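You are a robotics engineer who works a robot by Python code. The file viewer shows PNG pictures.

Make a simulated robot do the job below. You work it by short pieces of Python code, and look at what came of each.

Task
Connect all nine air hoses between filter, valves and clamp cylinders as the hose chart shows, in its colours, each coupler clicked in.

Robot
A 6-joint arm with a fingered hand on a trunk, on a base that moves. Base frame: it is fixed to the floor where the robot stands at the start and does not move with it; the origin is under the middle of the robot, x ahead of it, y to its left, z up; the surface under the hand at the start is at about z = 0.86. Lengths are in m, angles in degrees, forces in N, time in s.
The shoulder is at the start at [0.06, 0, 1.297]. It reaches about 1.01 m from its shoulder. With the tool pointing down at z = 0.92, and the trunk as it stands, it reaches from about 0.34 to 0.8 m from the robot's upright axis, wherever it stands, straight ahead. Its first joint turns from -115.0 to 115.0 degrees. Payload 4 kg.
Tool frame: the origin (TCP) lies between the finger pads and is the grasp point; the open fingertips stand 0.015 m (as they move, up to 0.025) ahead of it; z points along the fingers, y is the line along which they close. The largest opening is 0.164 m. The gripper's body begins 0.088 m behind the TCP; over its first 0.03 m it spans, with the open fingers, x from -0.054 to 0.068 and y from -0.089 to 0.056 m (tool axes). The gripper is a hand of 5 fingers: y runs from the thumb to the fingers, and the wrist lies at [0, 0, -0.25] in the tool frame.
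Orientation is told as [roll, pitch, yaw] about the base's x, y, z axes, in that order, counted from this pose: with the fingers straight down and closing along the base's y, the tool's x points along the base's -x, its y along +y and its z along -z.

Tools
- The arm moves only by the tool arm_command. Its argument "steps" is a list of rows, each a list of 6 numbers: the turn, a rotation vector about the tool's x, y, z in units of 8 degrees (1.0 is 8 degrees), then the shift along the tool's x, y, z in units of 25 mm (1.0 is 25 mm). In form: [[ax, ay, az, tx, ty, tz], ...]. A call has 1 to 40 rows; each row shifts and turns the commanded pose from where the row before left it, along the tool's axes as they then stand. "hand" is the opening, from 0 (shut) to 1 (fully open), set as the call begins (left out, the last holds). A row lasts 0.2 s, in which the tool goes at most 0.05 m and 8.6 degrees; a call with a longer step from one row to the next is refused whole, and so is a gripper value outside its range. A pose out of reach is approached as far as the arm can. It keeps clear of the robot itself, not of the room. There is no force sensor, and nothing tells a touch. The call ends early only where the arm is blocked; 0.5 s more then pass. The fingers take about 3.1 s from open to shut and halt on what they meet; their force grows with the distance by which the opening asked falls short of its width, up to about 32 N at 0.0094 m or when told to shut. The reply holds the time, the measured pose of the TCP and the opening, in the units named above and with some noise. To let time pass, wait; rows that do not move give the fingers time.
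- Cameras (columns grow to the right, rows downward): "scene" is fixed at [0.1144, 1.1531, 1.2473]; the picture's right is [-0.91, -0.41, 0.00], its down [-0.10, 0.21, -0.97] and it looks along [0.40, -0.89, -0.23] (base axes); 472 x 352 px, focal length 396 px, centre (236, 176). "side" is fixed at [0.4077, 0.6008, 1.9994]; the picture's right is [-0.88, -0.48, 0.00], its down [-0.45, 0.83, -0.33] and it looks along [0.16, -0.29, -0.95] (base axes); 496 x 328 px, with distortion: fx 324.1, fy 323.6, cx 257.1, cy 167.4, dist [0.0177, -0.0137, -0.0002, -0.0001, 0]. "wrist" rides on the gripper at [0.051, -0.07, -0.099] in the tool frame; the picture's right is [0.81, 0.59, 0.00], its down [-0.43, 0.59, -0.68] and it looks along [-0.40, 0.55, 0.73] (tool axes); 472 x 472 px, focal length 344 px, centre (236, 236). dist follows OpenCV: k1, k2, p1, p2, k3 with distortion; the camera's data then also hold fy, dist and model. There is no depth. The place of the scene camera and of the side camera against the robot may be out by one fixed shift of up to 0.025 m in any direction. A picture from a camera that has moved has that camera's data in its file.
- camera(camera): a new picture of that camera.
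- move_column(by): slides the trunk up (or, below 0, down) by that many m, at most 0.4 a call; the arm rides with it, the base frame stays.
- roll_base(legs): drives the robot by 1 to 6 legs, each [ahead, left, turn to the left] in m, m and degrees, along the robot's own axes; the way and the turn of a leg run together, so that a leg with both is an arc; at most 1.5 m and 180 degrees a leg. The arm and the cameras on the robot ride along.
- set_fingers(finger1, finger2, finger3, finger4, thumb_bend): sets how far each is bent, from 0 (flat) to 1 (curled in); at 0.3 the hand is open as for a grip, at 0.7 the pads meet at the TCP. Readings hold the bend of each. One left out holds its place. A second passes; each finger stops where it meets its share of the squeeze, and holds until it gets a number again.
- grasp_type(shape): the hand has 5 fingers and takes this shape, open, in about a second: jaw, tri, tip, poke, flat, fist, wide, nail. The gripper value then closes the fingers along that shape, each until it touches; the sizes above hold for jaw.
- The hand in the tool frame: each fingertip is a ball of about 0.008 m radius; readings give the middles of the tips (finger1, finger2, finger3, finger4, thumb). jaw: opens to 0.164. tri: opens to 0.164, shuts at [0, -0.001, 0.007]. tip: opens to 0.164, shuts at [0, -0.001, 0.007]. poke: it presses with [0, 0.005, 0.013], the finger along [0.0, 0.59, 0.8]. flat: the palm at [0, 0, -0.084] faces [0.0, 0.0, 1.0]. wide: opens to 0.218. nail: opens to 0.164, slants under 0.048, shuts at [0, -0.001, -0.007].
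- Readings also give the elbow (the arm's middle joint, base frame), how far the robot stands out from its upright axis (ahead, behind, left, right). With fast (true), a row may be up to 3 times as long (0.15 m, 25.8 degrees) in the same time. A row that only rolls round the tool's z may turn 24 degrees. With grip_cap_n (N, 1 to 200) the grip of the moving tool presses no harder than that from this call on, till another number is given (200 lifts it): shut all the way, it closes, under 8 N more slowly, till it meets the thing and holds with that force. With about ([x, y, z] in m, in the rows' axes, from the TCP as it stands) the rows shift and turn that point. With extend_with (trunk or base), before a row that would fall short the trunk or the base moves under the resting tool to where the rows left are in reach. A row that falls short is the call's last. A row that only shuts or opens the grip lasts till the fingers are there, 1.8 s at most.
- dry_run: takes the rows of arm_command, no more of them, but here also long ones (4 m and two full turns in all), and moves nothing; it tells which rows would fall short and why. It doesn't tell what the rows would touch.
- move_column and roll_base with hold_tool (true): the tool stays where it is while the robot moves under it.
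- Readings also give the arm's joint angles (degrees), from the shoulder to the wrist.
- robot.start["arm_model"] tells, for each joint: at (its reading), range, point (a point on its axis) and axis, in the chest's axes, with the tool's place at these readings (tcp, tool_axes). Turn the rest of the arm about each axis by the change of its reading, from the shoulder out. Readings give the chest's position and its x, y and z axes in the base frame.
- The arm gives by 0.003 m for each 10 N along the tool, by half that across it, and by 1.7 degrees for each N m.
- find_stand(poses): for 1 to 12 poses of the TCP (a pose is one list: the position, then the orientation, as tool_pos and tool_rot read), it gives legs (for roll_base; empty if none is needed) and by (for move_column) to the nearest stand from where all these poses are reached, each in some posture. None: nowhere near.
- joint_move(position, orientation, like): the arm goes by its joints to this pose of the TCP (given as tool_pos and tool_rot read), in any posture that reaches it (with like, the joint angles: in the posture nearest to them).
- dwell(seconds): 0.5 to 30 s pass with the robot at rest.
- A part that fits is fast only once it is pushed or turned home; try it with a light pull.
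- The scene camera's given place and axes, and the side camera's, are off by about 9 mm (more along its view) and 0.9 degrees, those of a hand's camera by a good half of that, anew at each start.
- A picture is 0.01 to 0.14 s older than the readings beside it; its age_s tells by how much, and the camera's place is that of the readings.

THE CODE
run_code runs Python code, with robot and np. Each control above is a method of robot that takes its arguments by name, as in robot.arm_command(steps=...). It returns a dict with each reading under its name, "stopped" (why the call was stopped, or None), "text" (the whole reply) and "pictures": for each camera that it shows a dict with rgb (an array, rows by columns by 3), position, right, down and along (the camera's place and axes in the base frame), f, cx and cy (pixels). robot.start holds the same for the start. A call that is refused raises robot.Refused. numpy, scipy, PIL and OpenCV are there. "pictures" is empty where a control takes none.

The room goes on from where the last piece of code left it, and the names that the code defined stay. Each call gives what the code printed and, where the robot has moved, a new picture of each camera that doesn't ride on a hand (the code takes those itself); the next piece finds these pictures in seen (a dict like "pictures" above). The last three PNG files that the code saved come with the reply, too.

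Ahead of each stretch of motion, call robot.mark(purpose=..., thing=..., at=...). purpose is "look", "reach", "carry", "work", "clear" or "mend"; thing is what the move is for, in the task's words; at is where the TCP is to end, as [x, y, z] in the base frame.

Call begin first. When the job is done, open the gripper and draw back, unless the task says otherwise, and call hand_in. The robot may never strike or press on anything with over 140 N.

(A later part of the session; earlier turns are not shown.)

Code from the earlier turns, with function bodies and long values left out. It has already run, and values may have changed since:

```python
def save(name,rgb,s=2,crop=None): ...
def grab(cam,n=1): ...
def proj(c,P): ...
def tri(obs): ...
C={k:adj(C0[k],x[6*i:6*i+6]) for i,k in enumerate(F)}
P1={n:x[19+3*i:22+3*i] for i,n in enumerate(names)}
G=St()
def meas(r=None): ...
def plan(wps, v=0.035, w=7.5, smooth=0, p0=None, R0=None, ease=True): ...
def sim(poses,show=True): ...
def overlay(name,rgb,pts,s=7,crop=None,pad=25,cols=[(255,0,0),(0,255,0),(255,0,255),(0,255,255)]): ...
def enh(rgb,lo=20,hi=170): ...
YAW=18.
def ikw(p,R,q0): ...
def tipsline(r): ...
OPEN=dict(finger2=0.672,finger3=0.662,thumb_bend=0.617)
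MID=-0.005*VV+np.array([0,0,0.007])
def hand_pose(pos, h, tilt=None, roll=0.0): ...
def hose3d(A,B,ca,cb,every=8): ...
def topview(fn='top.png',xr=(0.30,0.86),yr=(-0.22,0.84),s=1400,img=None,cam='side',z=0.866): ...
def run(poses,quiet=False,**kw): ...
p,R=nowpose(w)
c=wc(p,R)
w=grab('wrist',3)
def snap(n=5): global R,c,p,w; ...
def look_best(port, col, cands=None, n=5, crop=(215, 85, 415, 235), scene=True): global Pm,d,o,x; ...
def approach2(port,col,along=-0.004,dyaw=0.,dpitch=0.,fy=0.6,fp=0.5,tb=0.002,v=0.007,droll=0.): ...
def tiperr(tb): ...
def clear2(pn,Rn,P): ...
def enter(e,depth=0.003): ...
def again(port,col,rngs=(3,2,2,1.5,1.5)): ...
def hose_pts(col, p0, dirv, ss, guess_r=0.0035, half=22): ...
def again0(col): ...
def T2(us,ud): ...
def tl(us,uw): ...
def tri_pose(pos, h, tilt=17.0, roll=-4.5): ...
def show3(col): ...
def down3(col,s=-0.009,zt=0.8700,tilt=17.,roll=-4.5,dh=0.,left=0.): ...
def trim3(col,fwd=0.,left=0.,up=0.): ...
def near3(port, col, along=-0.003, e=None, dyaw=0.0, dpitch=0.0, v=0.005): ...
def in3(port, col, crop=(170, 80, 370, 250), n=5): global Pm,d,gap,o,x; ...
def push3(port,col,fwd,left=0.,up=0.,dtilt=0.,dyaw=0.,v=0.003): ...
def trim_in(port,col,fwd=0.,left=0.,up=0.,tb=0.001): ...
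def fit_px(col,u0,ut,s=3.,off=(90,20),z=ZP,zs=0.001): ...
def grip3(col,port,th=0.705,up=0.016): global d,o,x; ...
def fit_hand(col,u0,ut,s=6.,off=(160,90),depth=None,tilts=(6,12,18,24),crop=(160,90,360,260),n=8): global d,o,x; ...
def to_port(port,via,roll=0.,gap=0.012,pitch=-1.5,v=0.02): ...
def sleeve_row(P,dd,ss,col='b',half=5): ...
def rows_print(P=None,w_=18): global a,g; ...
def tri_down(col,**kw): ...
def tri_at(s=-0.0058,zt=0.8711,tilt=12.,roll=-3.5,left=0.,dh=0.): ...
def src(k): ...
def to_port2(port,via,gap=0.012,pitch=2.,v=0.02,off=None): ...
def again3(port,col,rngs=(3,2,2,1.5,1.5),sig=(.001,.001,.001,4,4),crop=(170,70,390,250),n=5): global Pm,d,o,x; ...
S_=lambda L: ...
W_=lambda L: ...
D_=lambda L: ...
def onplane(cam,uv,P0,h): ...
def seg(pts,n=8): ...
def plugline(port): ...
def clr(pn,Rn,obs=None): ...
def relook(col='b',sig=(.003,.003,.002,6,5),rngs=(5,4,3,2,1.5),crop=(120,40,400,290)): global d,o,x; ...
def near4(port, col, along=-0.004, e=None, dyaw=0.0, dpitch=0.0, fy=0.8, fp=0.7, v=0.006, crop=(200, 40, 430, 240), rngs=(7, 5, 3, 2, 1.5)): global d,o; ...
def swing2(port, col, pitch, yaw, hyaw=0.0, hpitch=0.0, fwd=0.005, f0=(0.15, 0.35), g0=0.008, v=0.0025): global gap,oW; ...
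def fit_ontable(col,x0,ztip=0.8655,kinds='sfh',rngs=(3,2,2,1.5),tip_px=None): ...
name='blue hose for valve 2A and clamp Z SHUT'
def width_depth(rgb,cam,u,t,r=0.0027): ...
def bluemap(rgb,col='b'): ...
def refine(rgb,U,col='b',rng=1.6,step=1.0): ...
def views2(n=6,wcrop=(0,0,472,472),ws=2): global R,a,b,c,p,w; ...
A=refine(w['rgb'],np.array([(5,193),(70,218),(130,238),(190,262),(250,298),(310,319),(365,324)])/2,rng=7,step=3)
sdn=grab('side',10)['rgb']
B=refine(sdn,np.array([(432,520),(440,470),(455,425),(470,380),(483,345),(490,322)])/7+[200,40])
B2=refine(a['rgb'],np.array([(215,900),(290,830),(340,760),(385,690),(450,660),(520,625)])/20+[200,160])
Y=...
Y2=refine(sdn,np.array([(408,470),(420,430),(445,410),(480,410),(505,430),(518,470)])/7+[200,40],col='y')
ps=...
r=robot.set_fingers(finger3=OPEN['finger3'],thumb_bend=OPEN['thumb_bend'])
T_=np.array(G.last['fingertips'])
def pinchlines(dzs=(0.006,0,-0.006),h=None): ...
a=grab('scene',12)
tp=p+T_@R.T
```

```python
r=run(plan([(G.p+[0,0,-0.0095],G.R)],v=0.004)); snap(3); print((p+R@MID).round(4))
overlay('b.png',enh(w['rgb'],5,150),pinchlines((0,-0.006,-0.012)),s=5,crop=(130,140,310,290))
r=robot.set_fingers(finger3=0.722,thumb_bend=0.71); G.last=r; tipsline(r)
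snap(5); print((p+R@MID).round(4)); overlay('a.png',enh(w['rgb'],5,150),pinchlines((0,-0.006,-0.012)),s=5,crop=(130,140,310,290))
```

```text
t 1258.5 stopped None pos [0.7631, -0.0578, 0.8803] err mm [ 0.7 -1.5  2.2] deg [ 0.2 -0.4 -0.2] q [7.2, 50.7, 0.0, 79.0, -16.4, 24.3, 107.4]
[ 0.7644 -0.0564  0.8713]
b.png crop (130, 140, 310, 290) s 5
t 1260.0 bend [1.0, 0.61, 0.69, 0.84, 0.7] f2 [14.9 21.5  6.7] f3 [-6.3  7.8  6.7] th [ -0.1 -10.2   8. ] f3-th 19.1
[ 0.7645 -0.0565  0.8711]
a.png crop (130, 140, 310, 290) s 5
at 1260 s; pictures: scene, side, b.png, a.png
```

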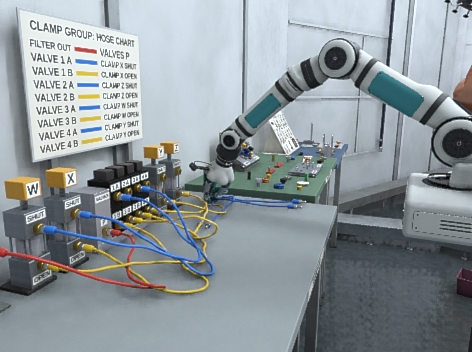

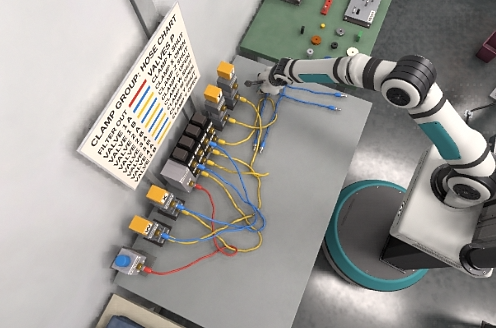

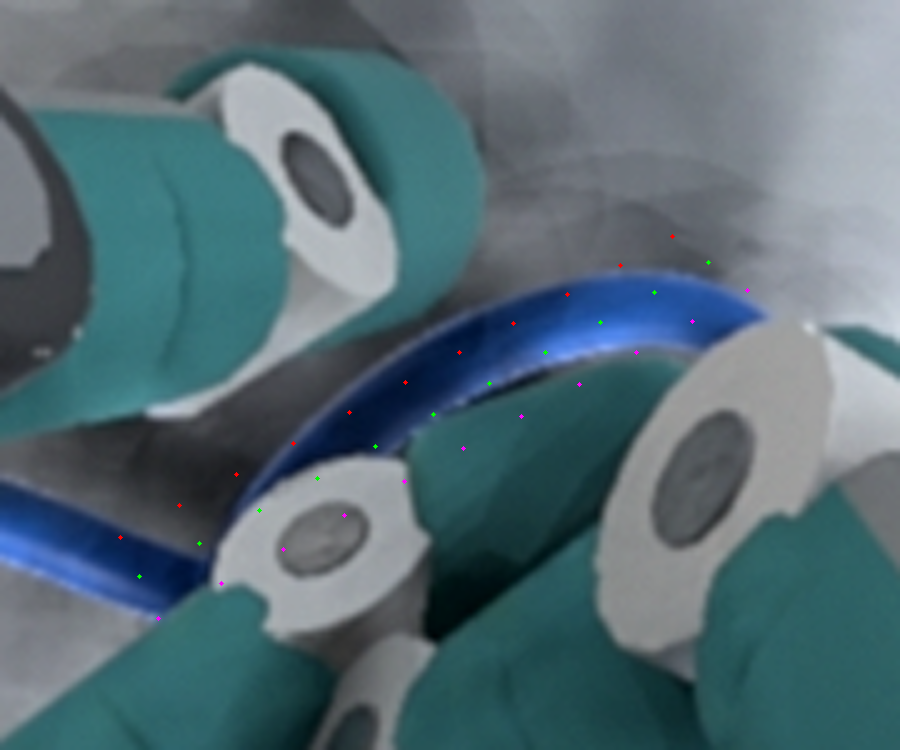

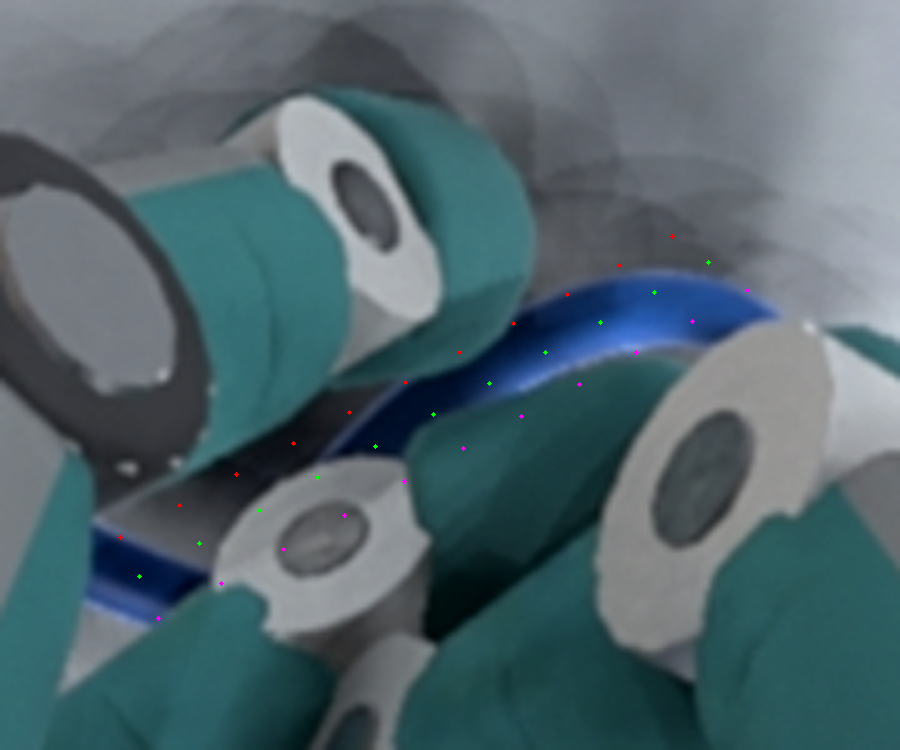

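```python
robot.mark(purpose='carry',thing=name,at=[0.42,0.15,0.90])
ps=plan([(*hand_pose([0.764,-0.056,0.89],-28,28,3),0.010),hand_pose([0.758,-0.055,1.0],-28,36,6),hand_pose([0.750,-0.05,1.11],-28,44,10)],v=0.025,w=5,smooth=1); Q,e=sim(ps)
r=run(ps); tipsline(r); views2()
```

```text
rows 12 min [  6.  24.   0.  79. -25.  20. 108.] max [  7.  50.   0.  93. -17.  25. 118.] end [  6.  24.   0.  93. -25.  20. 118.] err 0.0 maxstep 3.1
t 1262.8 stopped None pos [0.7458, -0.0521, 1.1174] err mm [-1.2 -2.1  0.3] deg [ 0.3  0.1 -0.1] q [6.5, 23.6, 0.0, 93.3, -23.0, 20.3, 116.2]
t 1262.8 bend [1.0, 0.61, 0.7, 0.84, 0.7] f2 [14.9 21.5  6.7] f3 [-6.4  6.8  7.3] th [ -0.2 -11.1   7.8] f3-th 18.9
at 1263 s; pictures: scene, side, a.png, b.png, c.png
```

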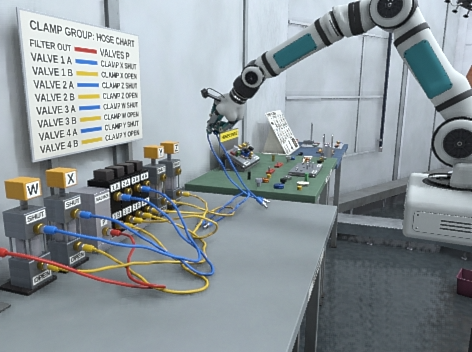

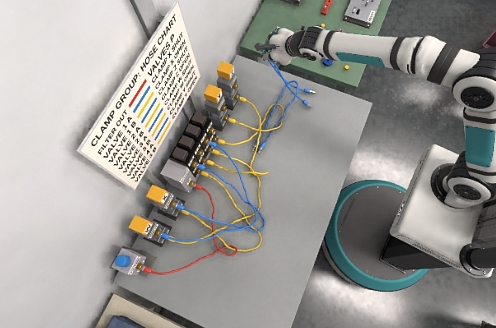

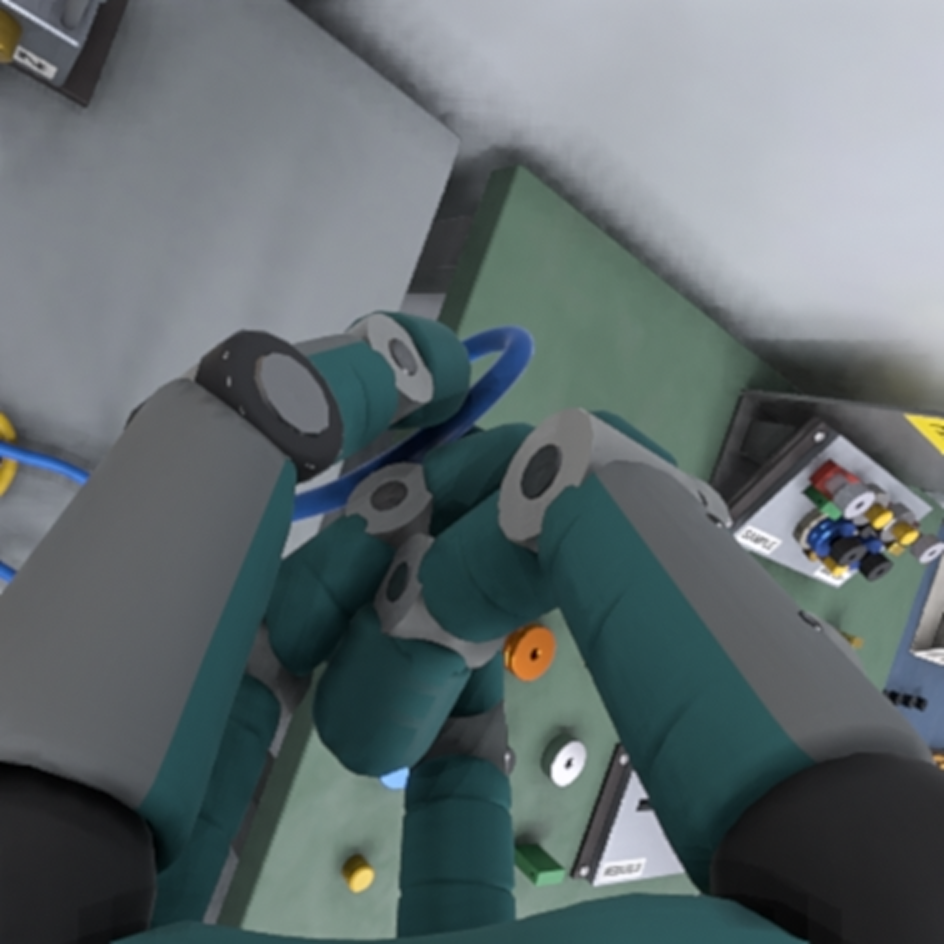

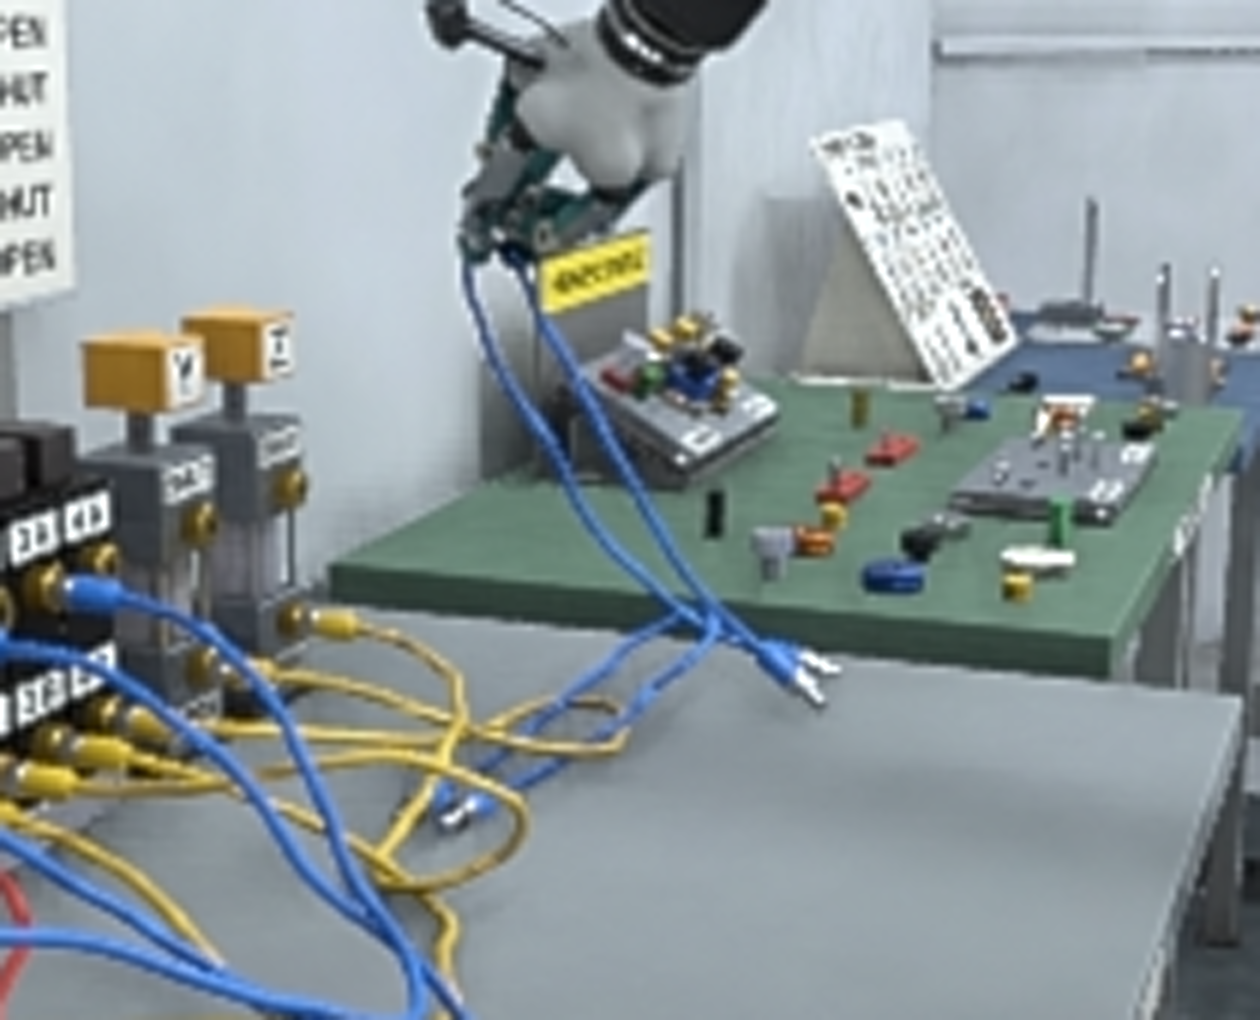

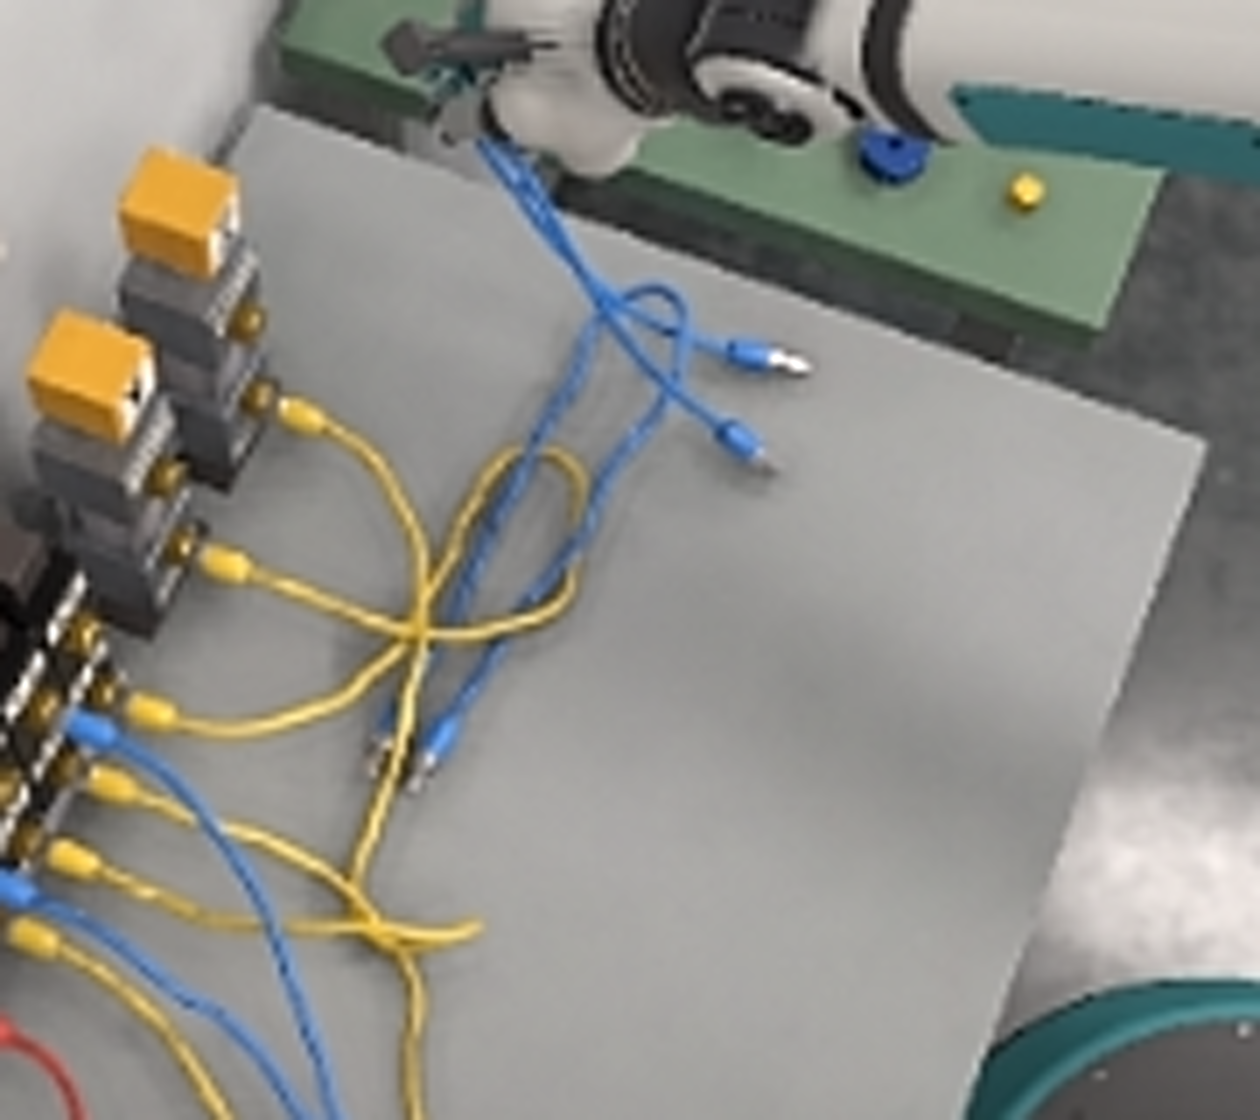

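```python
ps=plan([hand_pose([0.765,-0.045,1.18],-28,46,12),hand_pose([0.755,-0.035,1.25],-28,46,14)],v=0.018,w=5,smooth=1); Q,e=sim(ps)
r=run(ps); tipsline(r); views2()
```

```text
rows 9 min [  5.  18.   0.  83. -24.  21. 109.] max [  6.  24.   0.  92. -13.  33. 117.] end [  5.  18.   0.  83. -13.  33. 109.] err 0.0 maxstep 1.8
t 1265.2 stopped None pos [0.7499, -0.0375, 1.2571] err mm [-1.7 -2.2  0.3] deg [ 0.3 -0.2  0.1] q [5.8, 17.3, 0.0, 83.2, -12.3, 32.4, 108.0]
t 1265.2 bend [1.0, 0.61, 0.69, 0.84, 0.7] f2 [14.9 21.5  6.7] f3 [-6.4  6.8  7.3] th [ -0.2 -11.1   7.8] f3-th 18.9
at 1268 s; pictures: scene, side, a.png, b.png, c.png
```

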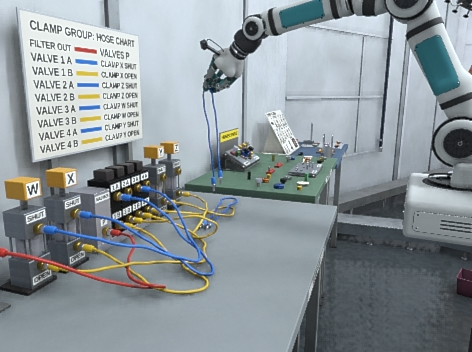

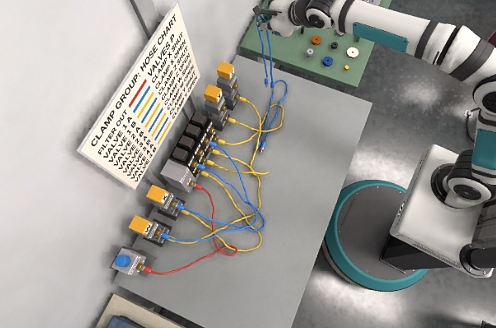

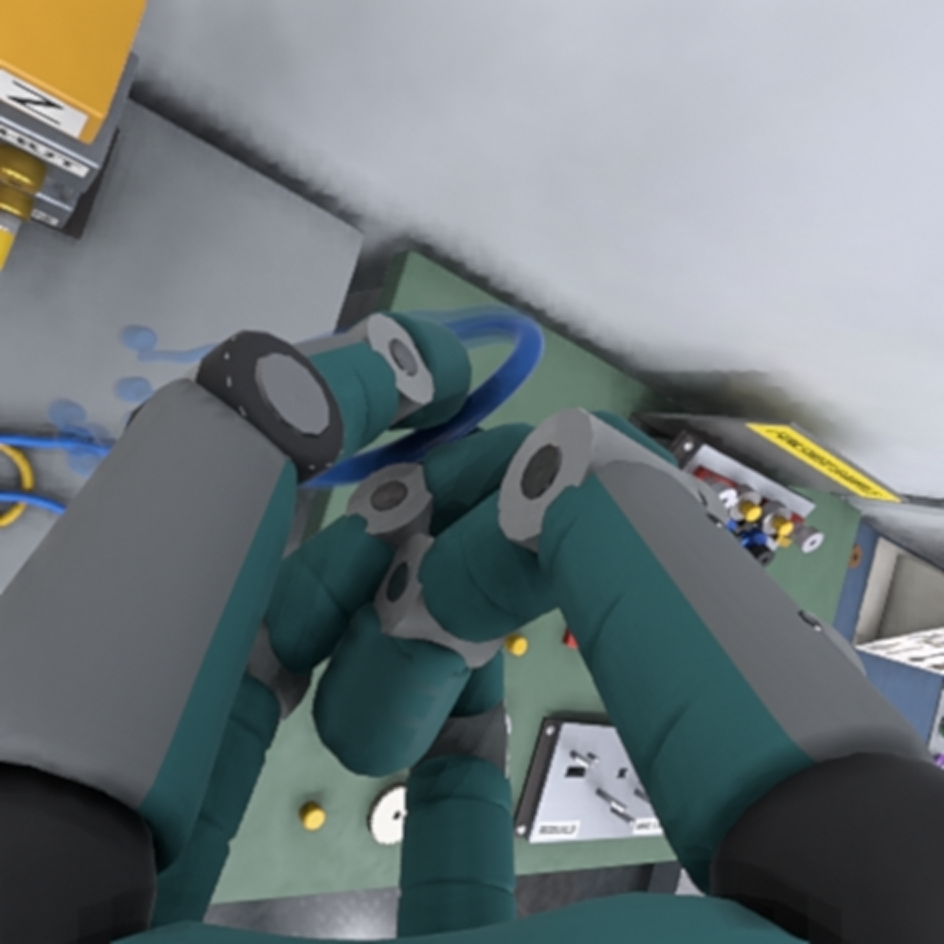

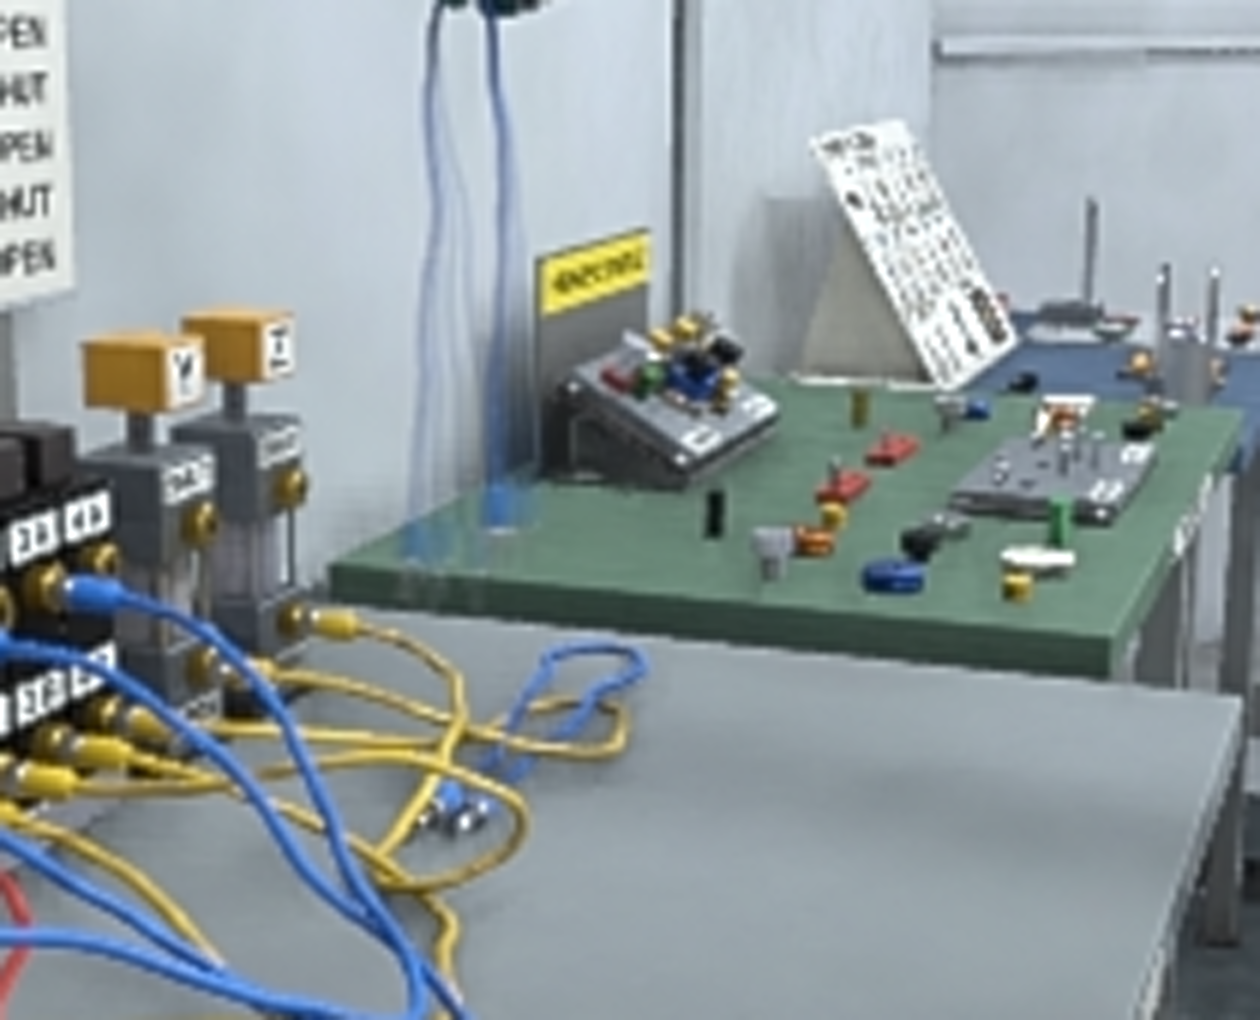

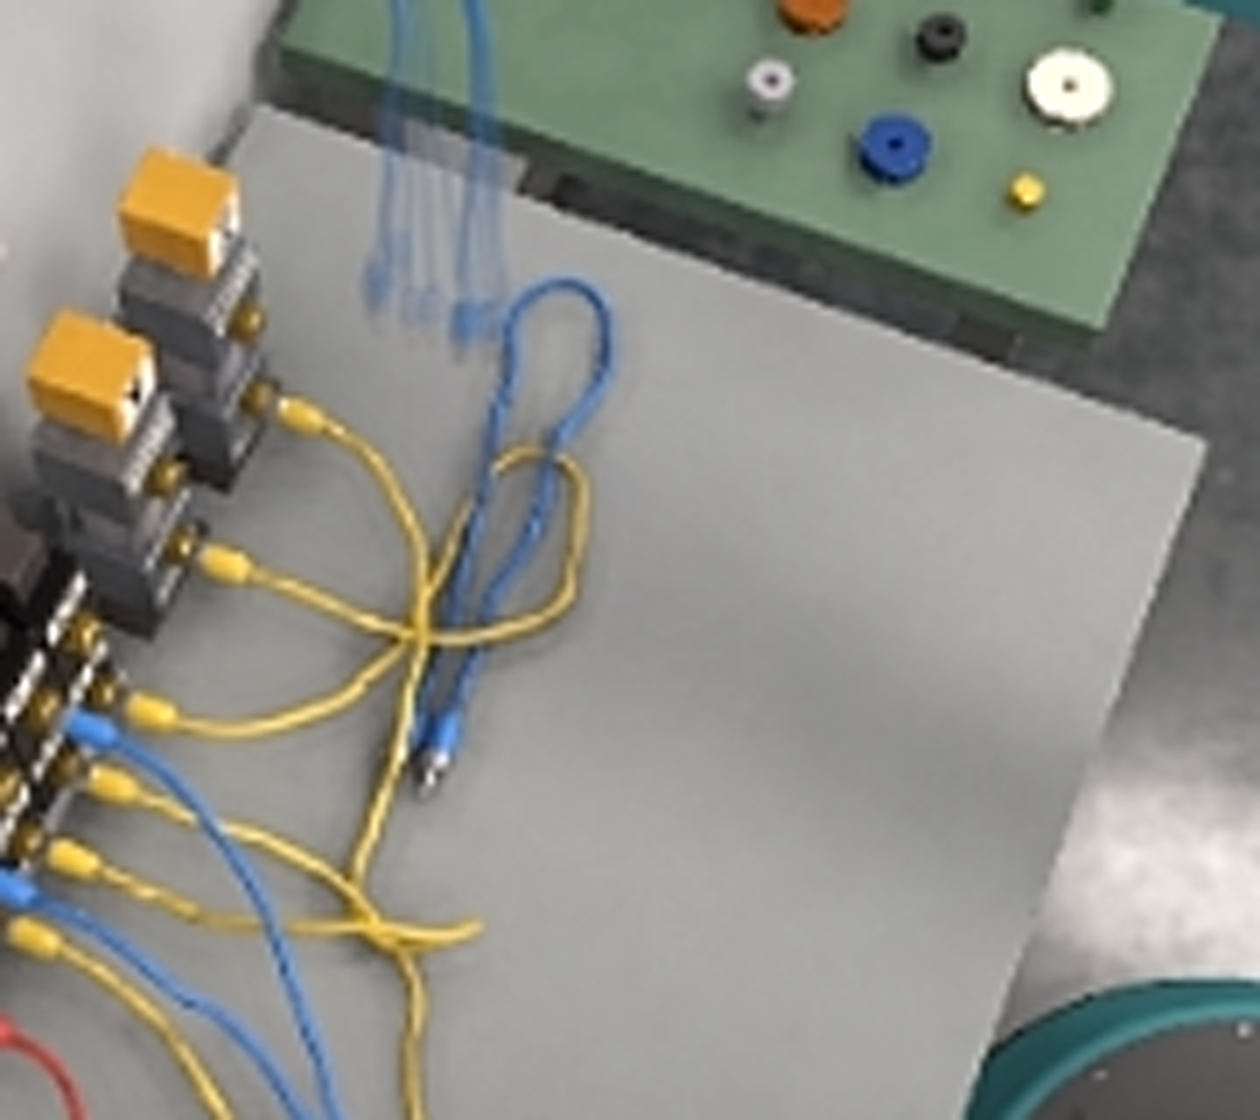

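```python
sd=grab('side',10)['rgb']; sc_=grab('scene',10)['rgb']
im=topview('top.png',xr=(0.52,0.86),yr=(-0.15,0.35),s=2800,img=sd)
save('b.png',sc_,14,(140,180,245,250)); save('c.png',sd,14,(205,85,295,185))
```

```text
at 1273 s; pictures: top.png, b.png, c.png
```

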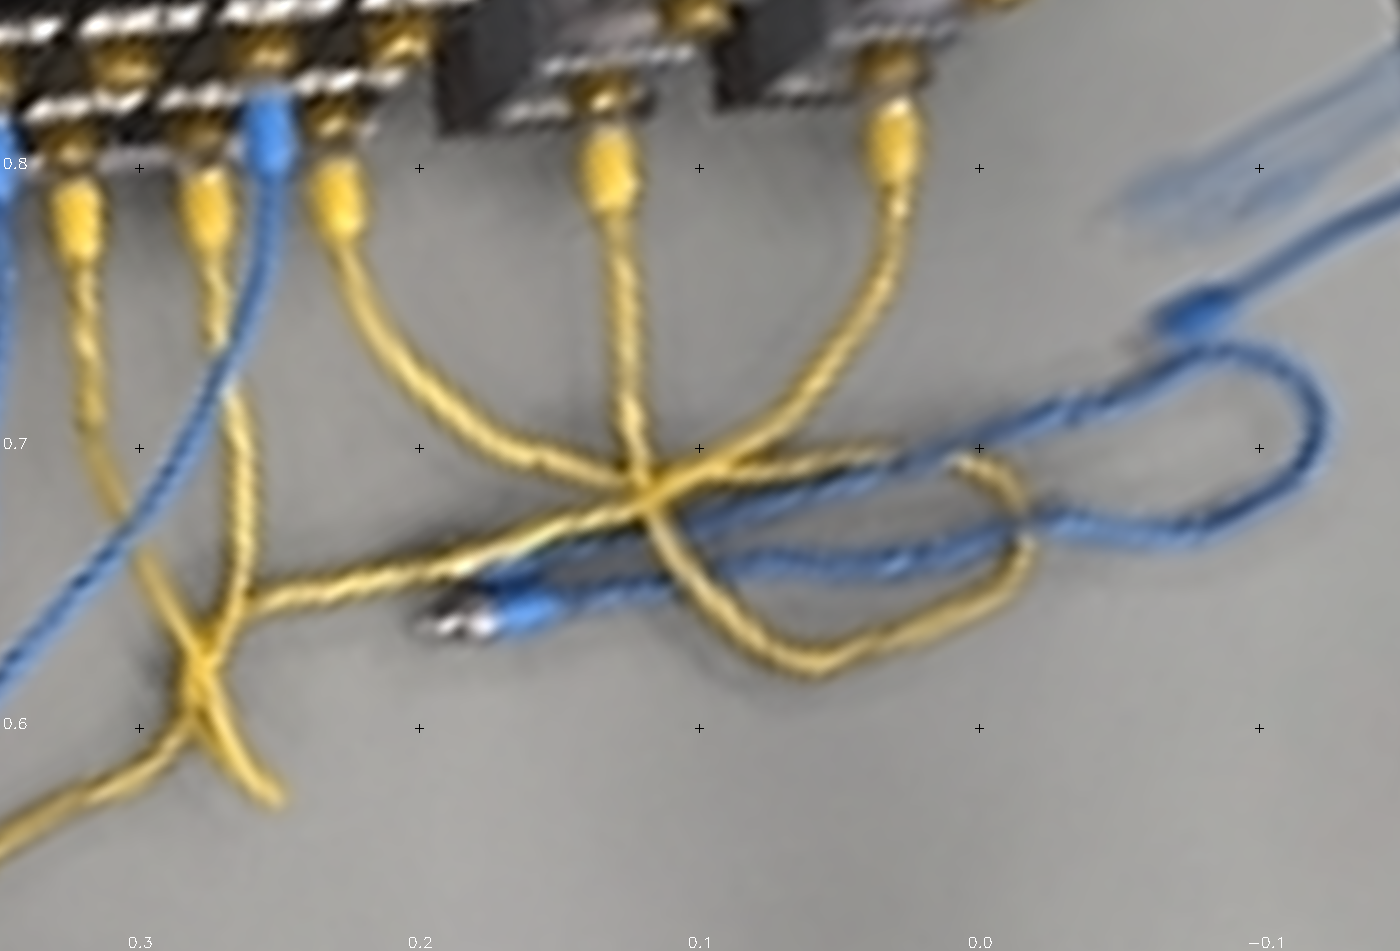

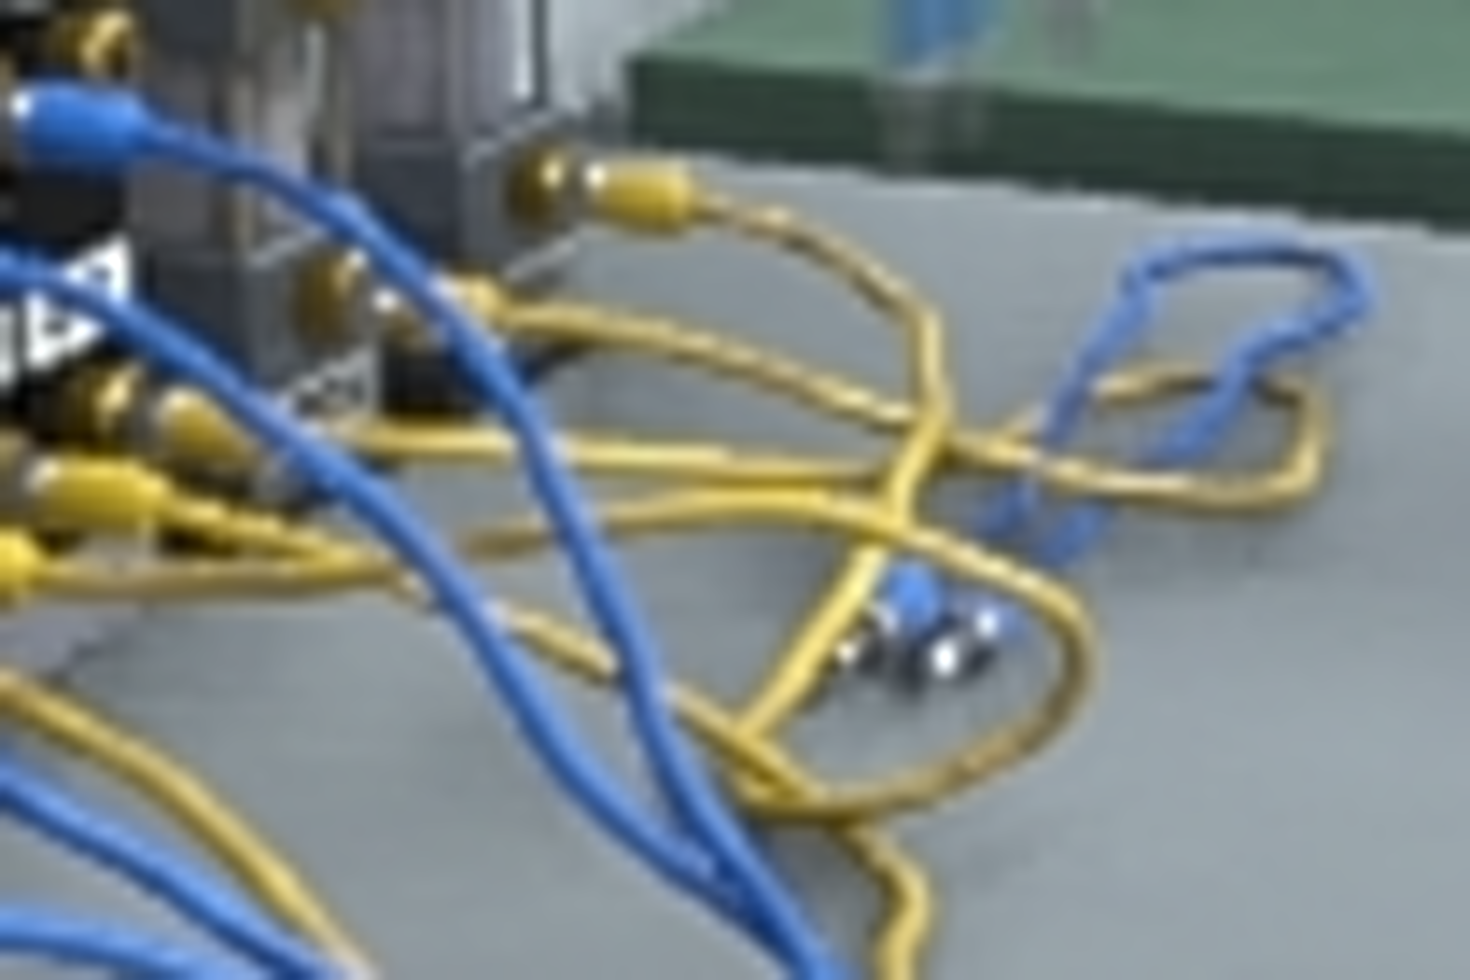

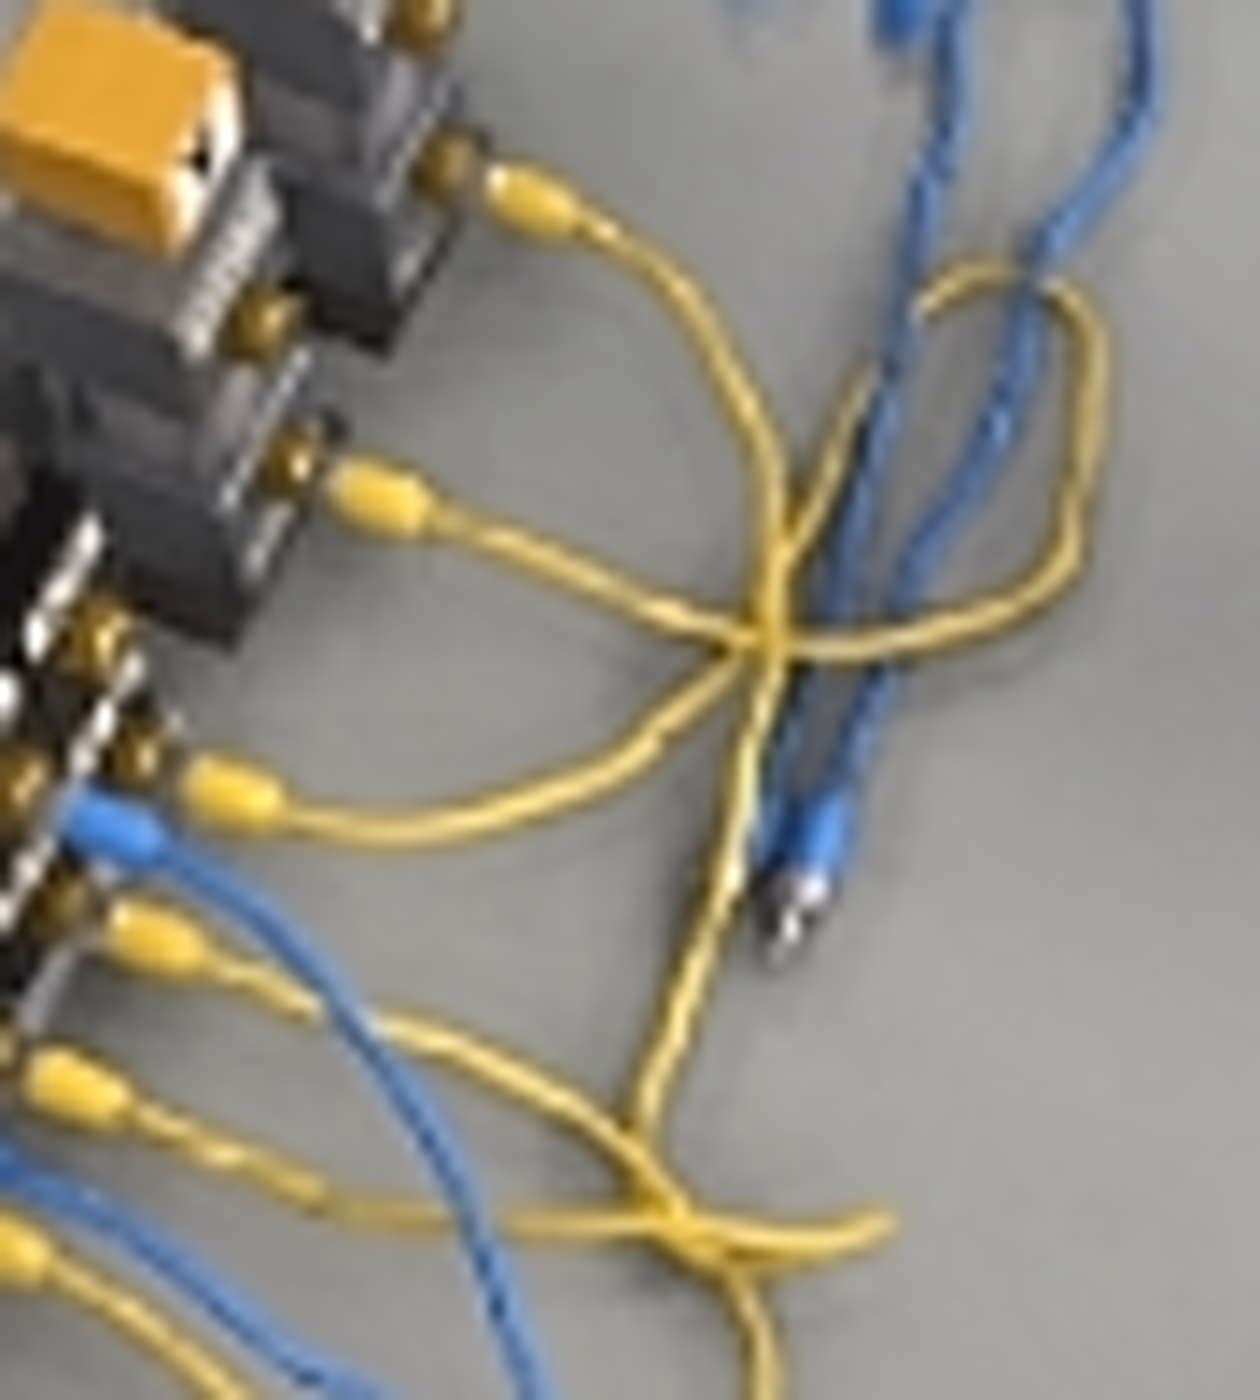

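```python
def T2(A,B,ev=25):
    return hose3d(np.array(A)/14+[140,180],np.array(B)/14+[205,85],C['scene'],C['side'],every=ev)
YC=hose3d(np.array([(580,215),(650,265),(720,360),(770,460),(775,560),(765,680),(740,860),(690,1000),(645,1120)])/14+[205,85],np.array([(700,205),(790,230),(860,275),(920,320),(935,400),(900,490),(870,560),(820,640),(750,730)])/14+[140,180],C['side'],C['scene'],every=25)
Y4=T2([(350,438),(500,445),(700,462),(880,470),(990,440),(1100,390),(1190,378),(1280,392)],[(290,808),(400,832),(520,808),(630,758),(730,672),(800,540),(860,410),(930,300),(990,268),(1060,290)])
YY=T2([(500,315),(650,335),(800,378),(900,418),(1000,455),(1100,480),(1230,500),(1300,475)],[(435,515),(560,568),(680,620),(780,645),(880,645),(1000,610),(1070,560),(1095,400)])
for n_,A_3 in (('YC',YC),('Y4',Y4),('YY',YY)): print(n_,A_3[:,:3].round(3).tolist())
print(P1['B4'],P1['YO'] if 'YO' in P1 else list(P1))
a=grab('scene',1); b=grab('side',1); save('b.png',a['rgb'],8,(170,60,270,220)); save('c.png',b['rgb'],8,(220,0,330,130))
```

```text
YC [[0.781, 0.049, 0.909], [0.756, 0.053, 0.908], [0.734, 0.064, 0.905], [0.713, 0.077, 0.902], [0.697, 0.092, 0.894], [0.685, 0.113, 0.89], [0.674, 0.138, 0.893], [0.664, 0.161, 0.893], [0.655, 0.184, 0.893], [0.651, 0.206, 0.885], [0.647, 0.228, 0.879], [0.644, 0.251, 0.876]]
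Y4 [[0.75, 0.236, 0.91], [0.732, 0.232, 0.911], [0.719, 0.22, 0.908], [0.707, 0.207, 0.904], [0.697, 0.189, 0.899], [0.689, 0.167, 0.893], [0.684, 0.14, 0.885], [0.688, 0.094, 0.876], [0.695, 0.043, 0.868], [0.695, 0.003, 0.864], [0.68, -0.015, 0.863]]
YY [[0.77, 0.148, 0.91], [0.751, 0.146, 0.909], [0.731, 0.144, 0.908], [0.711, 0.142, 0.905], [0.694, 0.137, 0.9], [0.678, 0.13, 0.893], [0.664, 0.12, 0.885], [0.65, 0.107, 0.879], [0.637, 0.09, 0.872], [0.627, 0.069, 0.868]]
[0.79641133 0.24528944 0.90990416] [0.80578253 0.15071902 0.91006653]
at 1276 s; pictures: b.png, c.png
```

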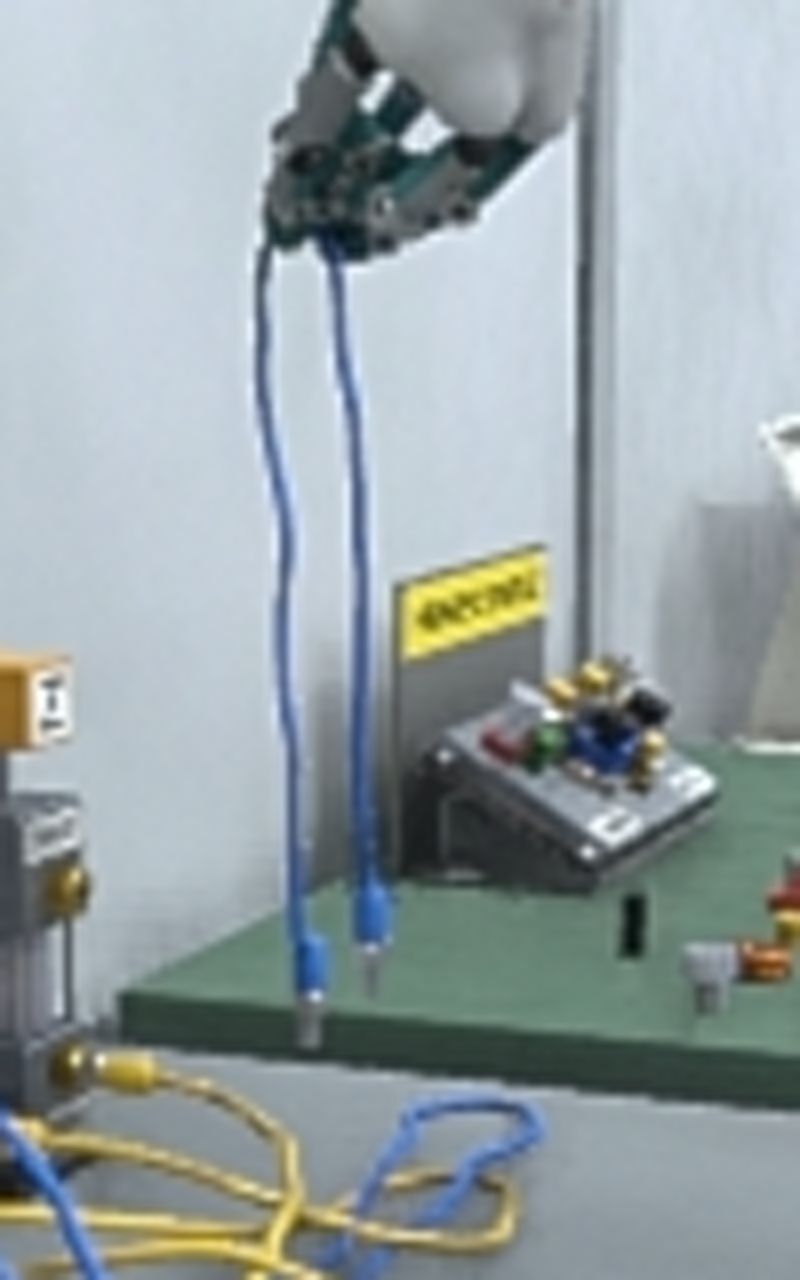

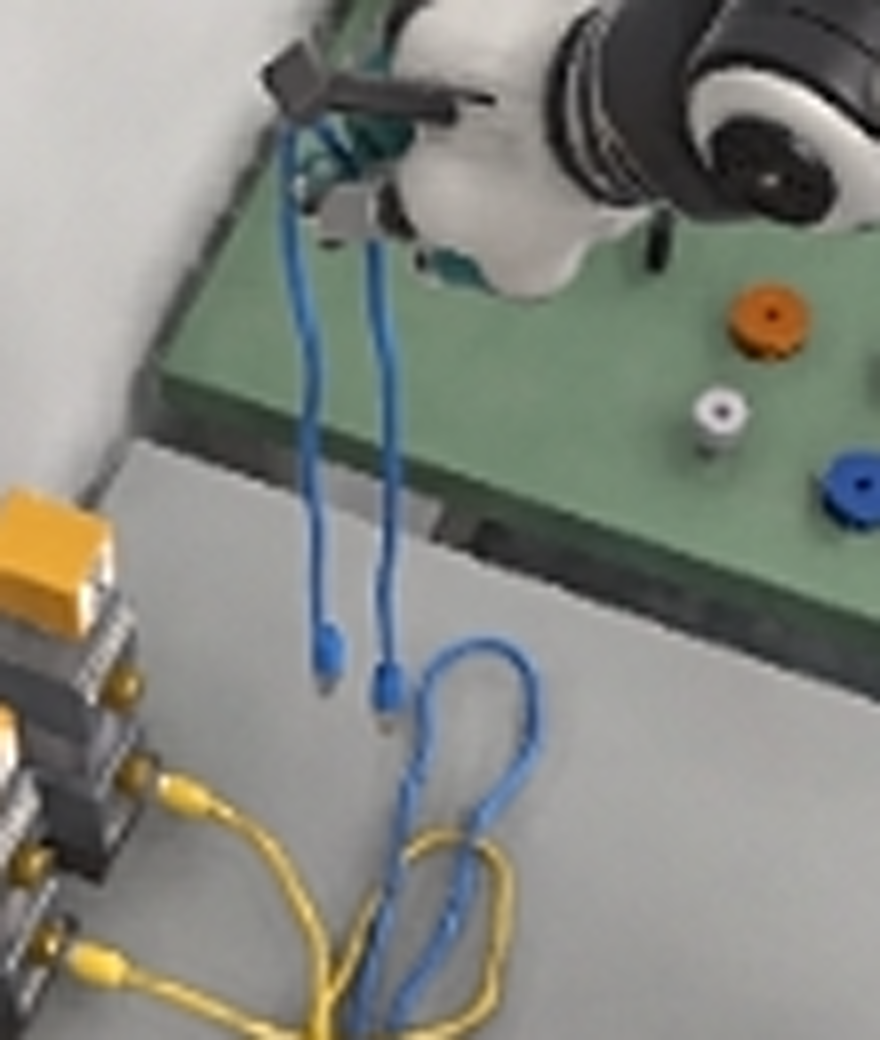

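```python
t_o=tri([(C['scene'],np.array([310,1048])/8+[170,60]),(C['side'],np.array([323,694])/8+[220,0])]); t_i=tri([(C['scene'],np.array([372,995])/8+[170,60]),(C['side'],np.array([386,732])/8+[220,0])])
pm,Rm=meas(); M=pm+Rm@MID; print(M.round(3),(t_o-M).round(3),(t_i-M).round(3))
def hp(pos,h,t,ro): return hand_pose(pos,h,t,ro)
print(G.R[:,2].round(2))
q=np.array(G.last['joint angles'])
for pos,h,t,ro in [((0.775,-0.02,1.23),-60,30,30),((0.775,-0.02,1.23),-75,20,30),((0.775,-0.02,1.21),-85,15,30),((0.70,0.01,1.15),-85,15,25),((0.56,0.06,1.03),-85,15,15),((0.47,0.10,0.91),-85,15,5),((0.47,0.10,0.91),-85,15,-10)]:
    pn,Rn=hand_pose(pos,h,t,ro); q,e=ikw(pn,Rn,q); print(pos,h,t,ro,Rn[:,2].round(2),q.round(0),round(e,2))
```

```text
[ 0.753 -0.037  1.25 ] [ 0.008  0.004 -0.345] [-0.037  0.028 -0.312]
[ 0.71 -0.19 -0.67]
(0.775, -0.02, 1.23) -60 30 30 [ 0.62 -0.22 -0.75] [  3.  25.   0.  73. -16.  43. 145.] 0.0
(0.775, -0.02, 1.23) -75 20 30 [ 0.54 -0.21 -0.81] [  3.  29.   0.  64. -13.  53. 154.] 0.0
(0.775, -0.02, 1.21) -85 15 30 [ 0.5  -0.22 -0.84] [  3.  31.   0.  64. -14.  55. 163.] 0.0
(0.7, 0.01, 1.15) -85 15 25 [ 0.43 -0.22 -0.88] [ -0.  21.   0.  85. -17.  49. 169.] 0.0
(0.56, 0.06, 1.03) -85 15 15 [ 0.27 -0.24 -0.93] [ -7.  13.   0. 113. -23.  43. 181.] 0.0
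(0.47, 0.1, 0.91) -85 15 5 [ 0.11 -0.25 -0.96] [-13.  19.   0. 123. -26.  37. 192.] 0.0
(0.47, 0.1, 0.91) -85 15 -10 [-0.14 -0.27 -0.95] [-12.  27.   0. 111. -17.  55. 179.] 0.0
at 1276 s; pictures: none, as the robot has not moved
```

```python
robot.mark(purpose='carry',thing=name,at=[0.48,0.07,0.90])
ps=plan([hp((0.80,-0.058,1.243),-55,32,26),hp((0.815,-0.064,1.222),-64,25,30),hp((0.811,-0.063,1.204),-65,24,30),hp((0.790,-0.055,1.170),-65,22,28),hp((0.745,-0.035,1.148),-65,20,25),hp((0.665,-0.005,1.105),-65,16,20)],v=0.011,w=4,smooth=5.75); Q,e=sim(ps)
r=run(ps); tipsline(r)
def views3(n=6):
    global w,p,R,c,a,b
    snap(3); save('a.png',w['rgb'],2)
    a=grab('scene',n); save('b.png',a['rgb'],8,(150,110,320,240)); b=grab('side',n); topview('top.png',xr=(0.40,0.88),yr=(-0.2,0.4),s=2200,img=b['rgb'])
views3()
```

```text
rows 35 min [  4.  18.   0.  59. -14.  33. 109.] max [  7.  35.   0.  95.  -7.  49. 139.] end [  4.  18.   0.  95.  -7.  42. 139.] err 0.0 maxstep 3.3
t 1285.3 stopped None pos [0.6623, -0.0098, 1.1112] err mm [-0.7 -2.7 -0.9] deg [ 0.5 -0.3  0.1] q [5.1, 18.0, 0.0, 94.9, -5.6, 41.8, 138.1]
t 1285.3 bend [1.0, 0.61, 0.69, 0.84, 0.7] f2 [14.9 21.5  6.7] f3 [-5.5  8.3  7.2] th [ 0.6 -9.6  6.8] f3-th 18.9
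at 1285 s; pictures: scene, side, a.png, b.png, top.png
```

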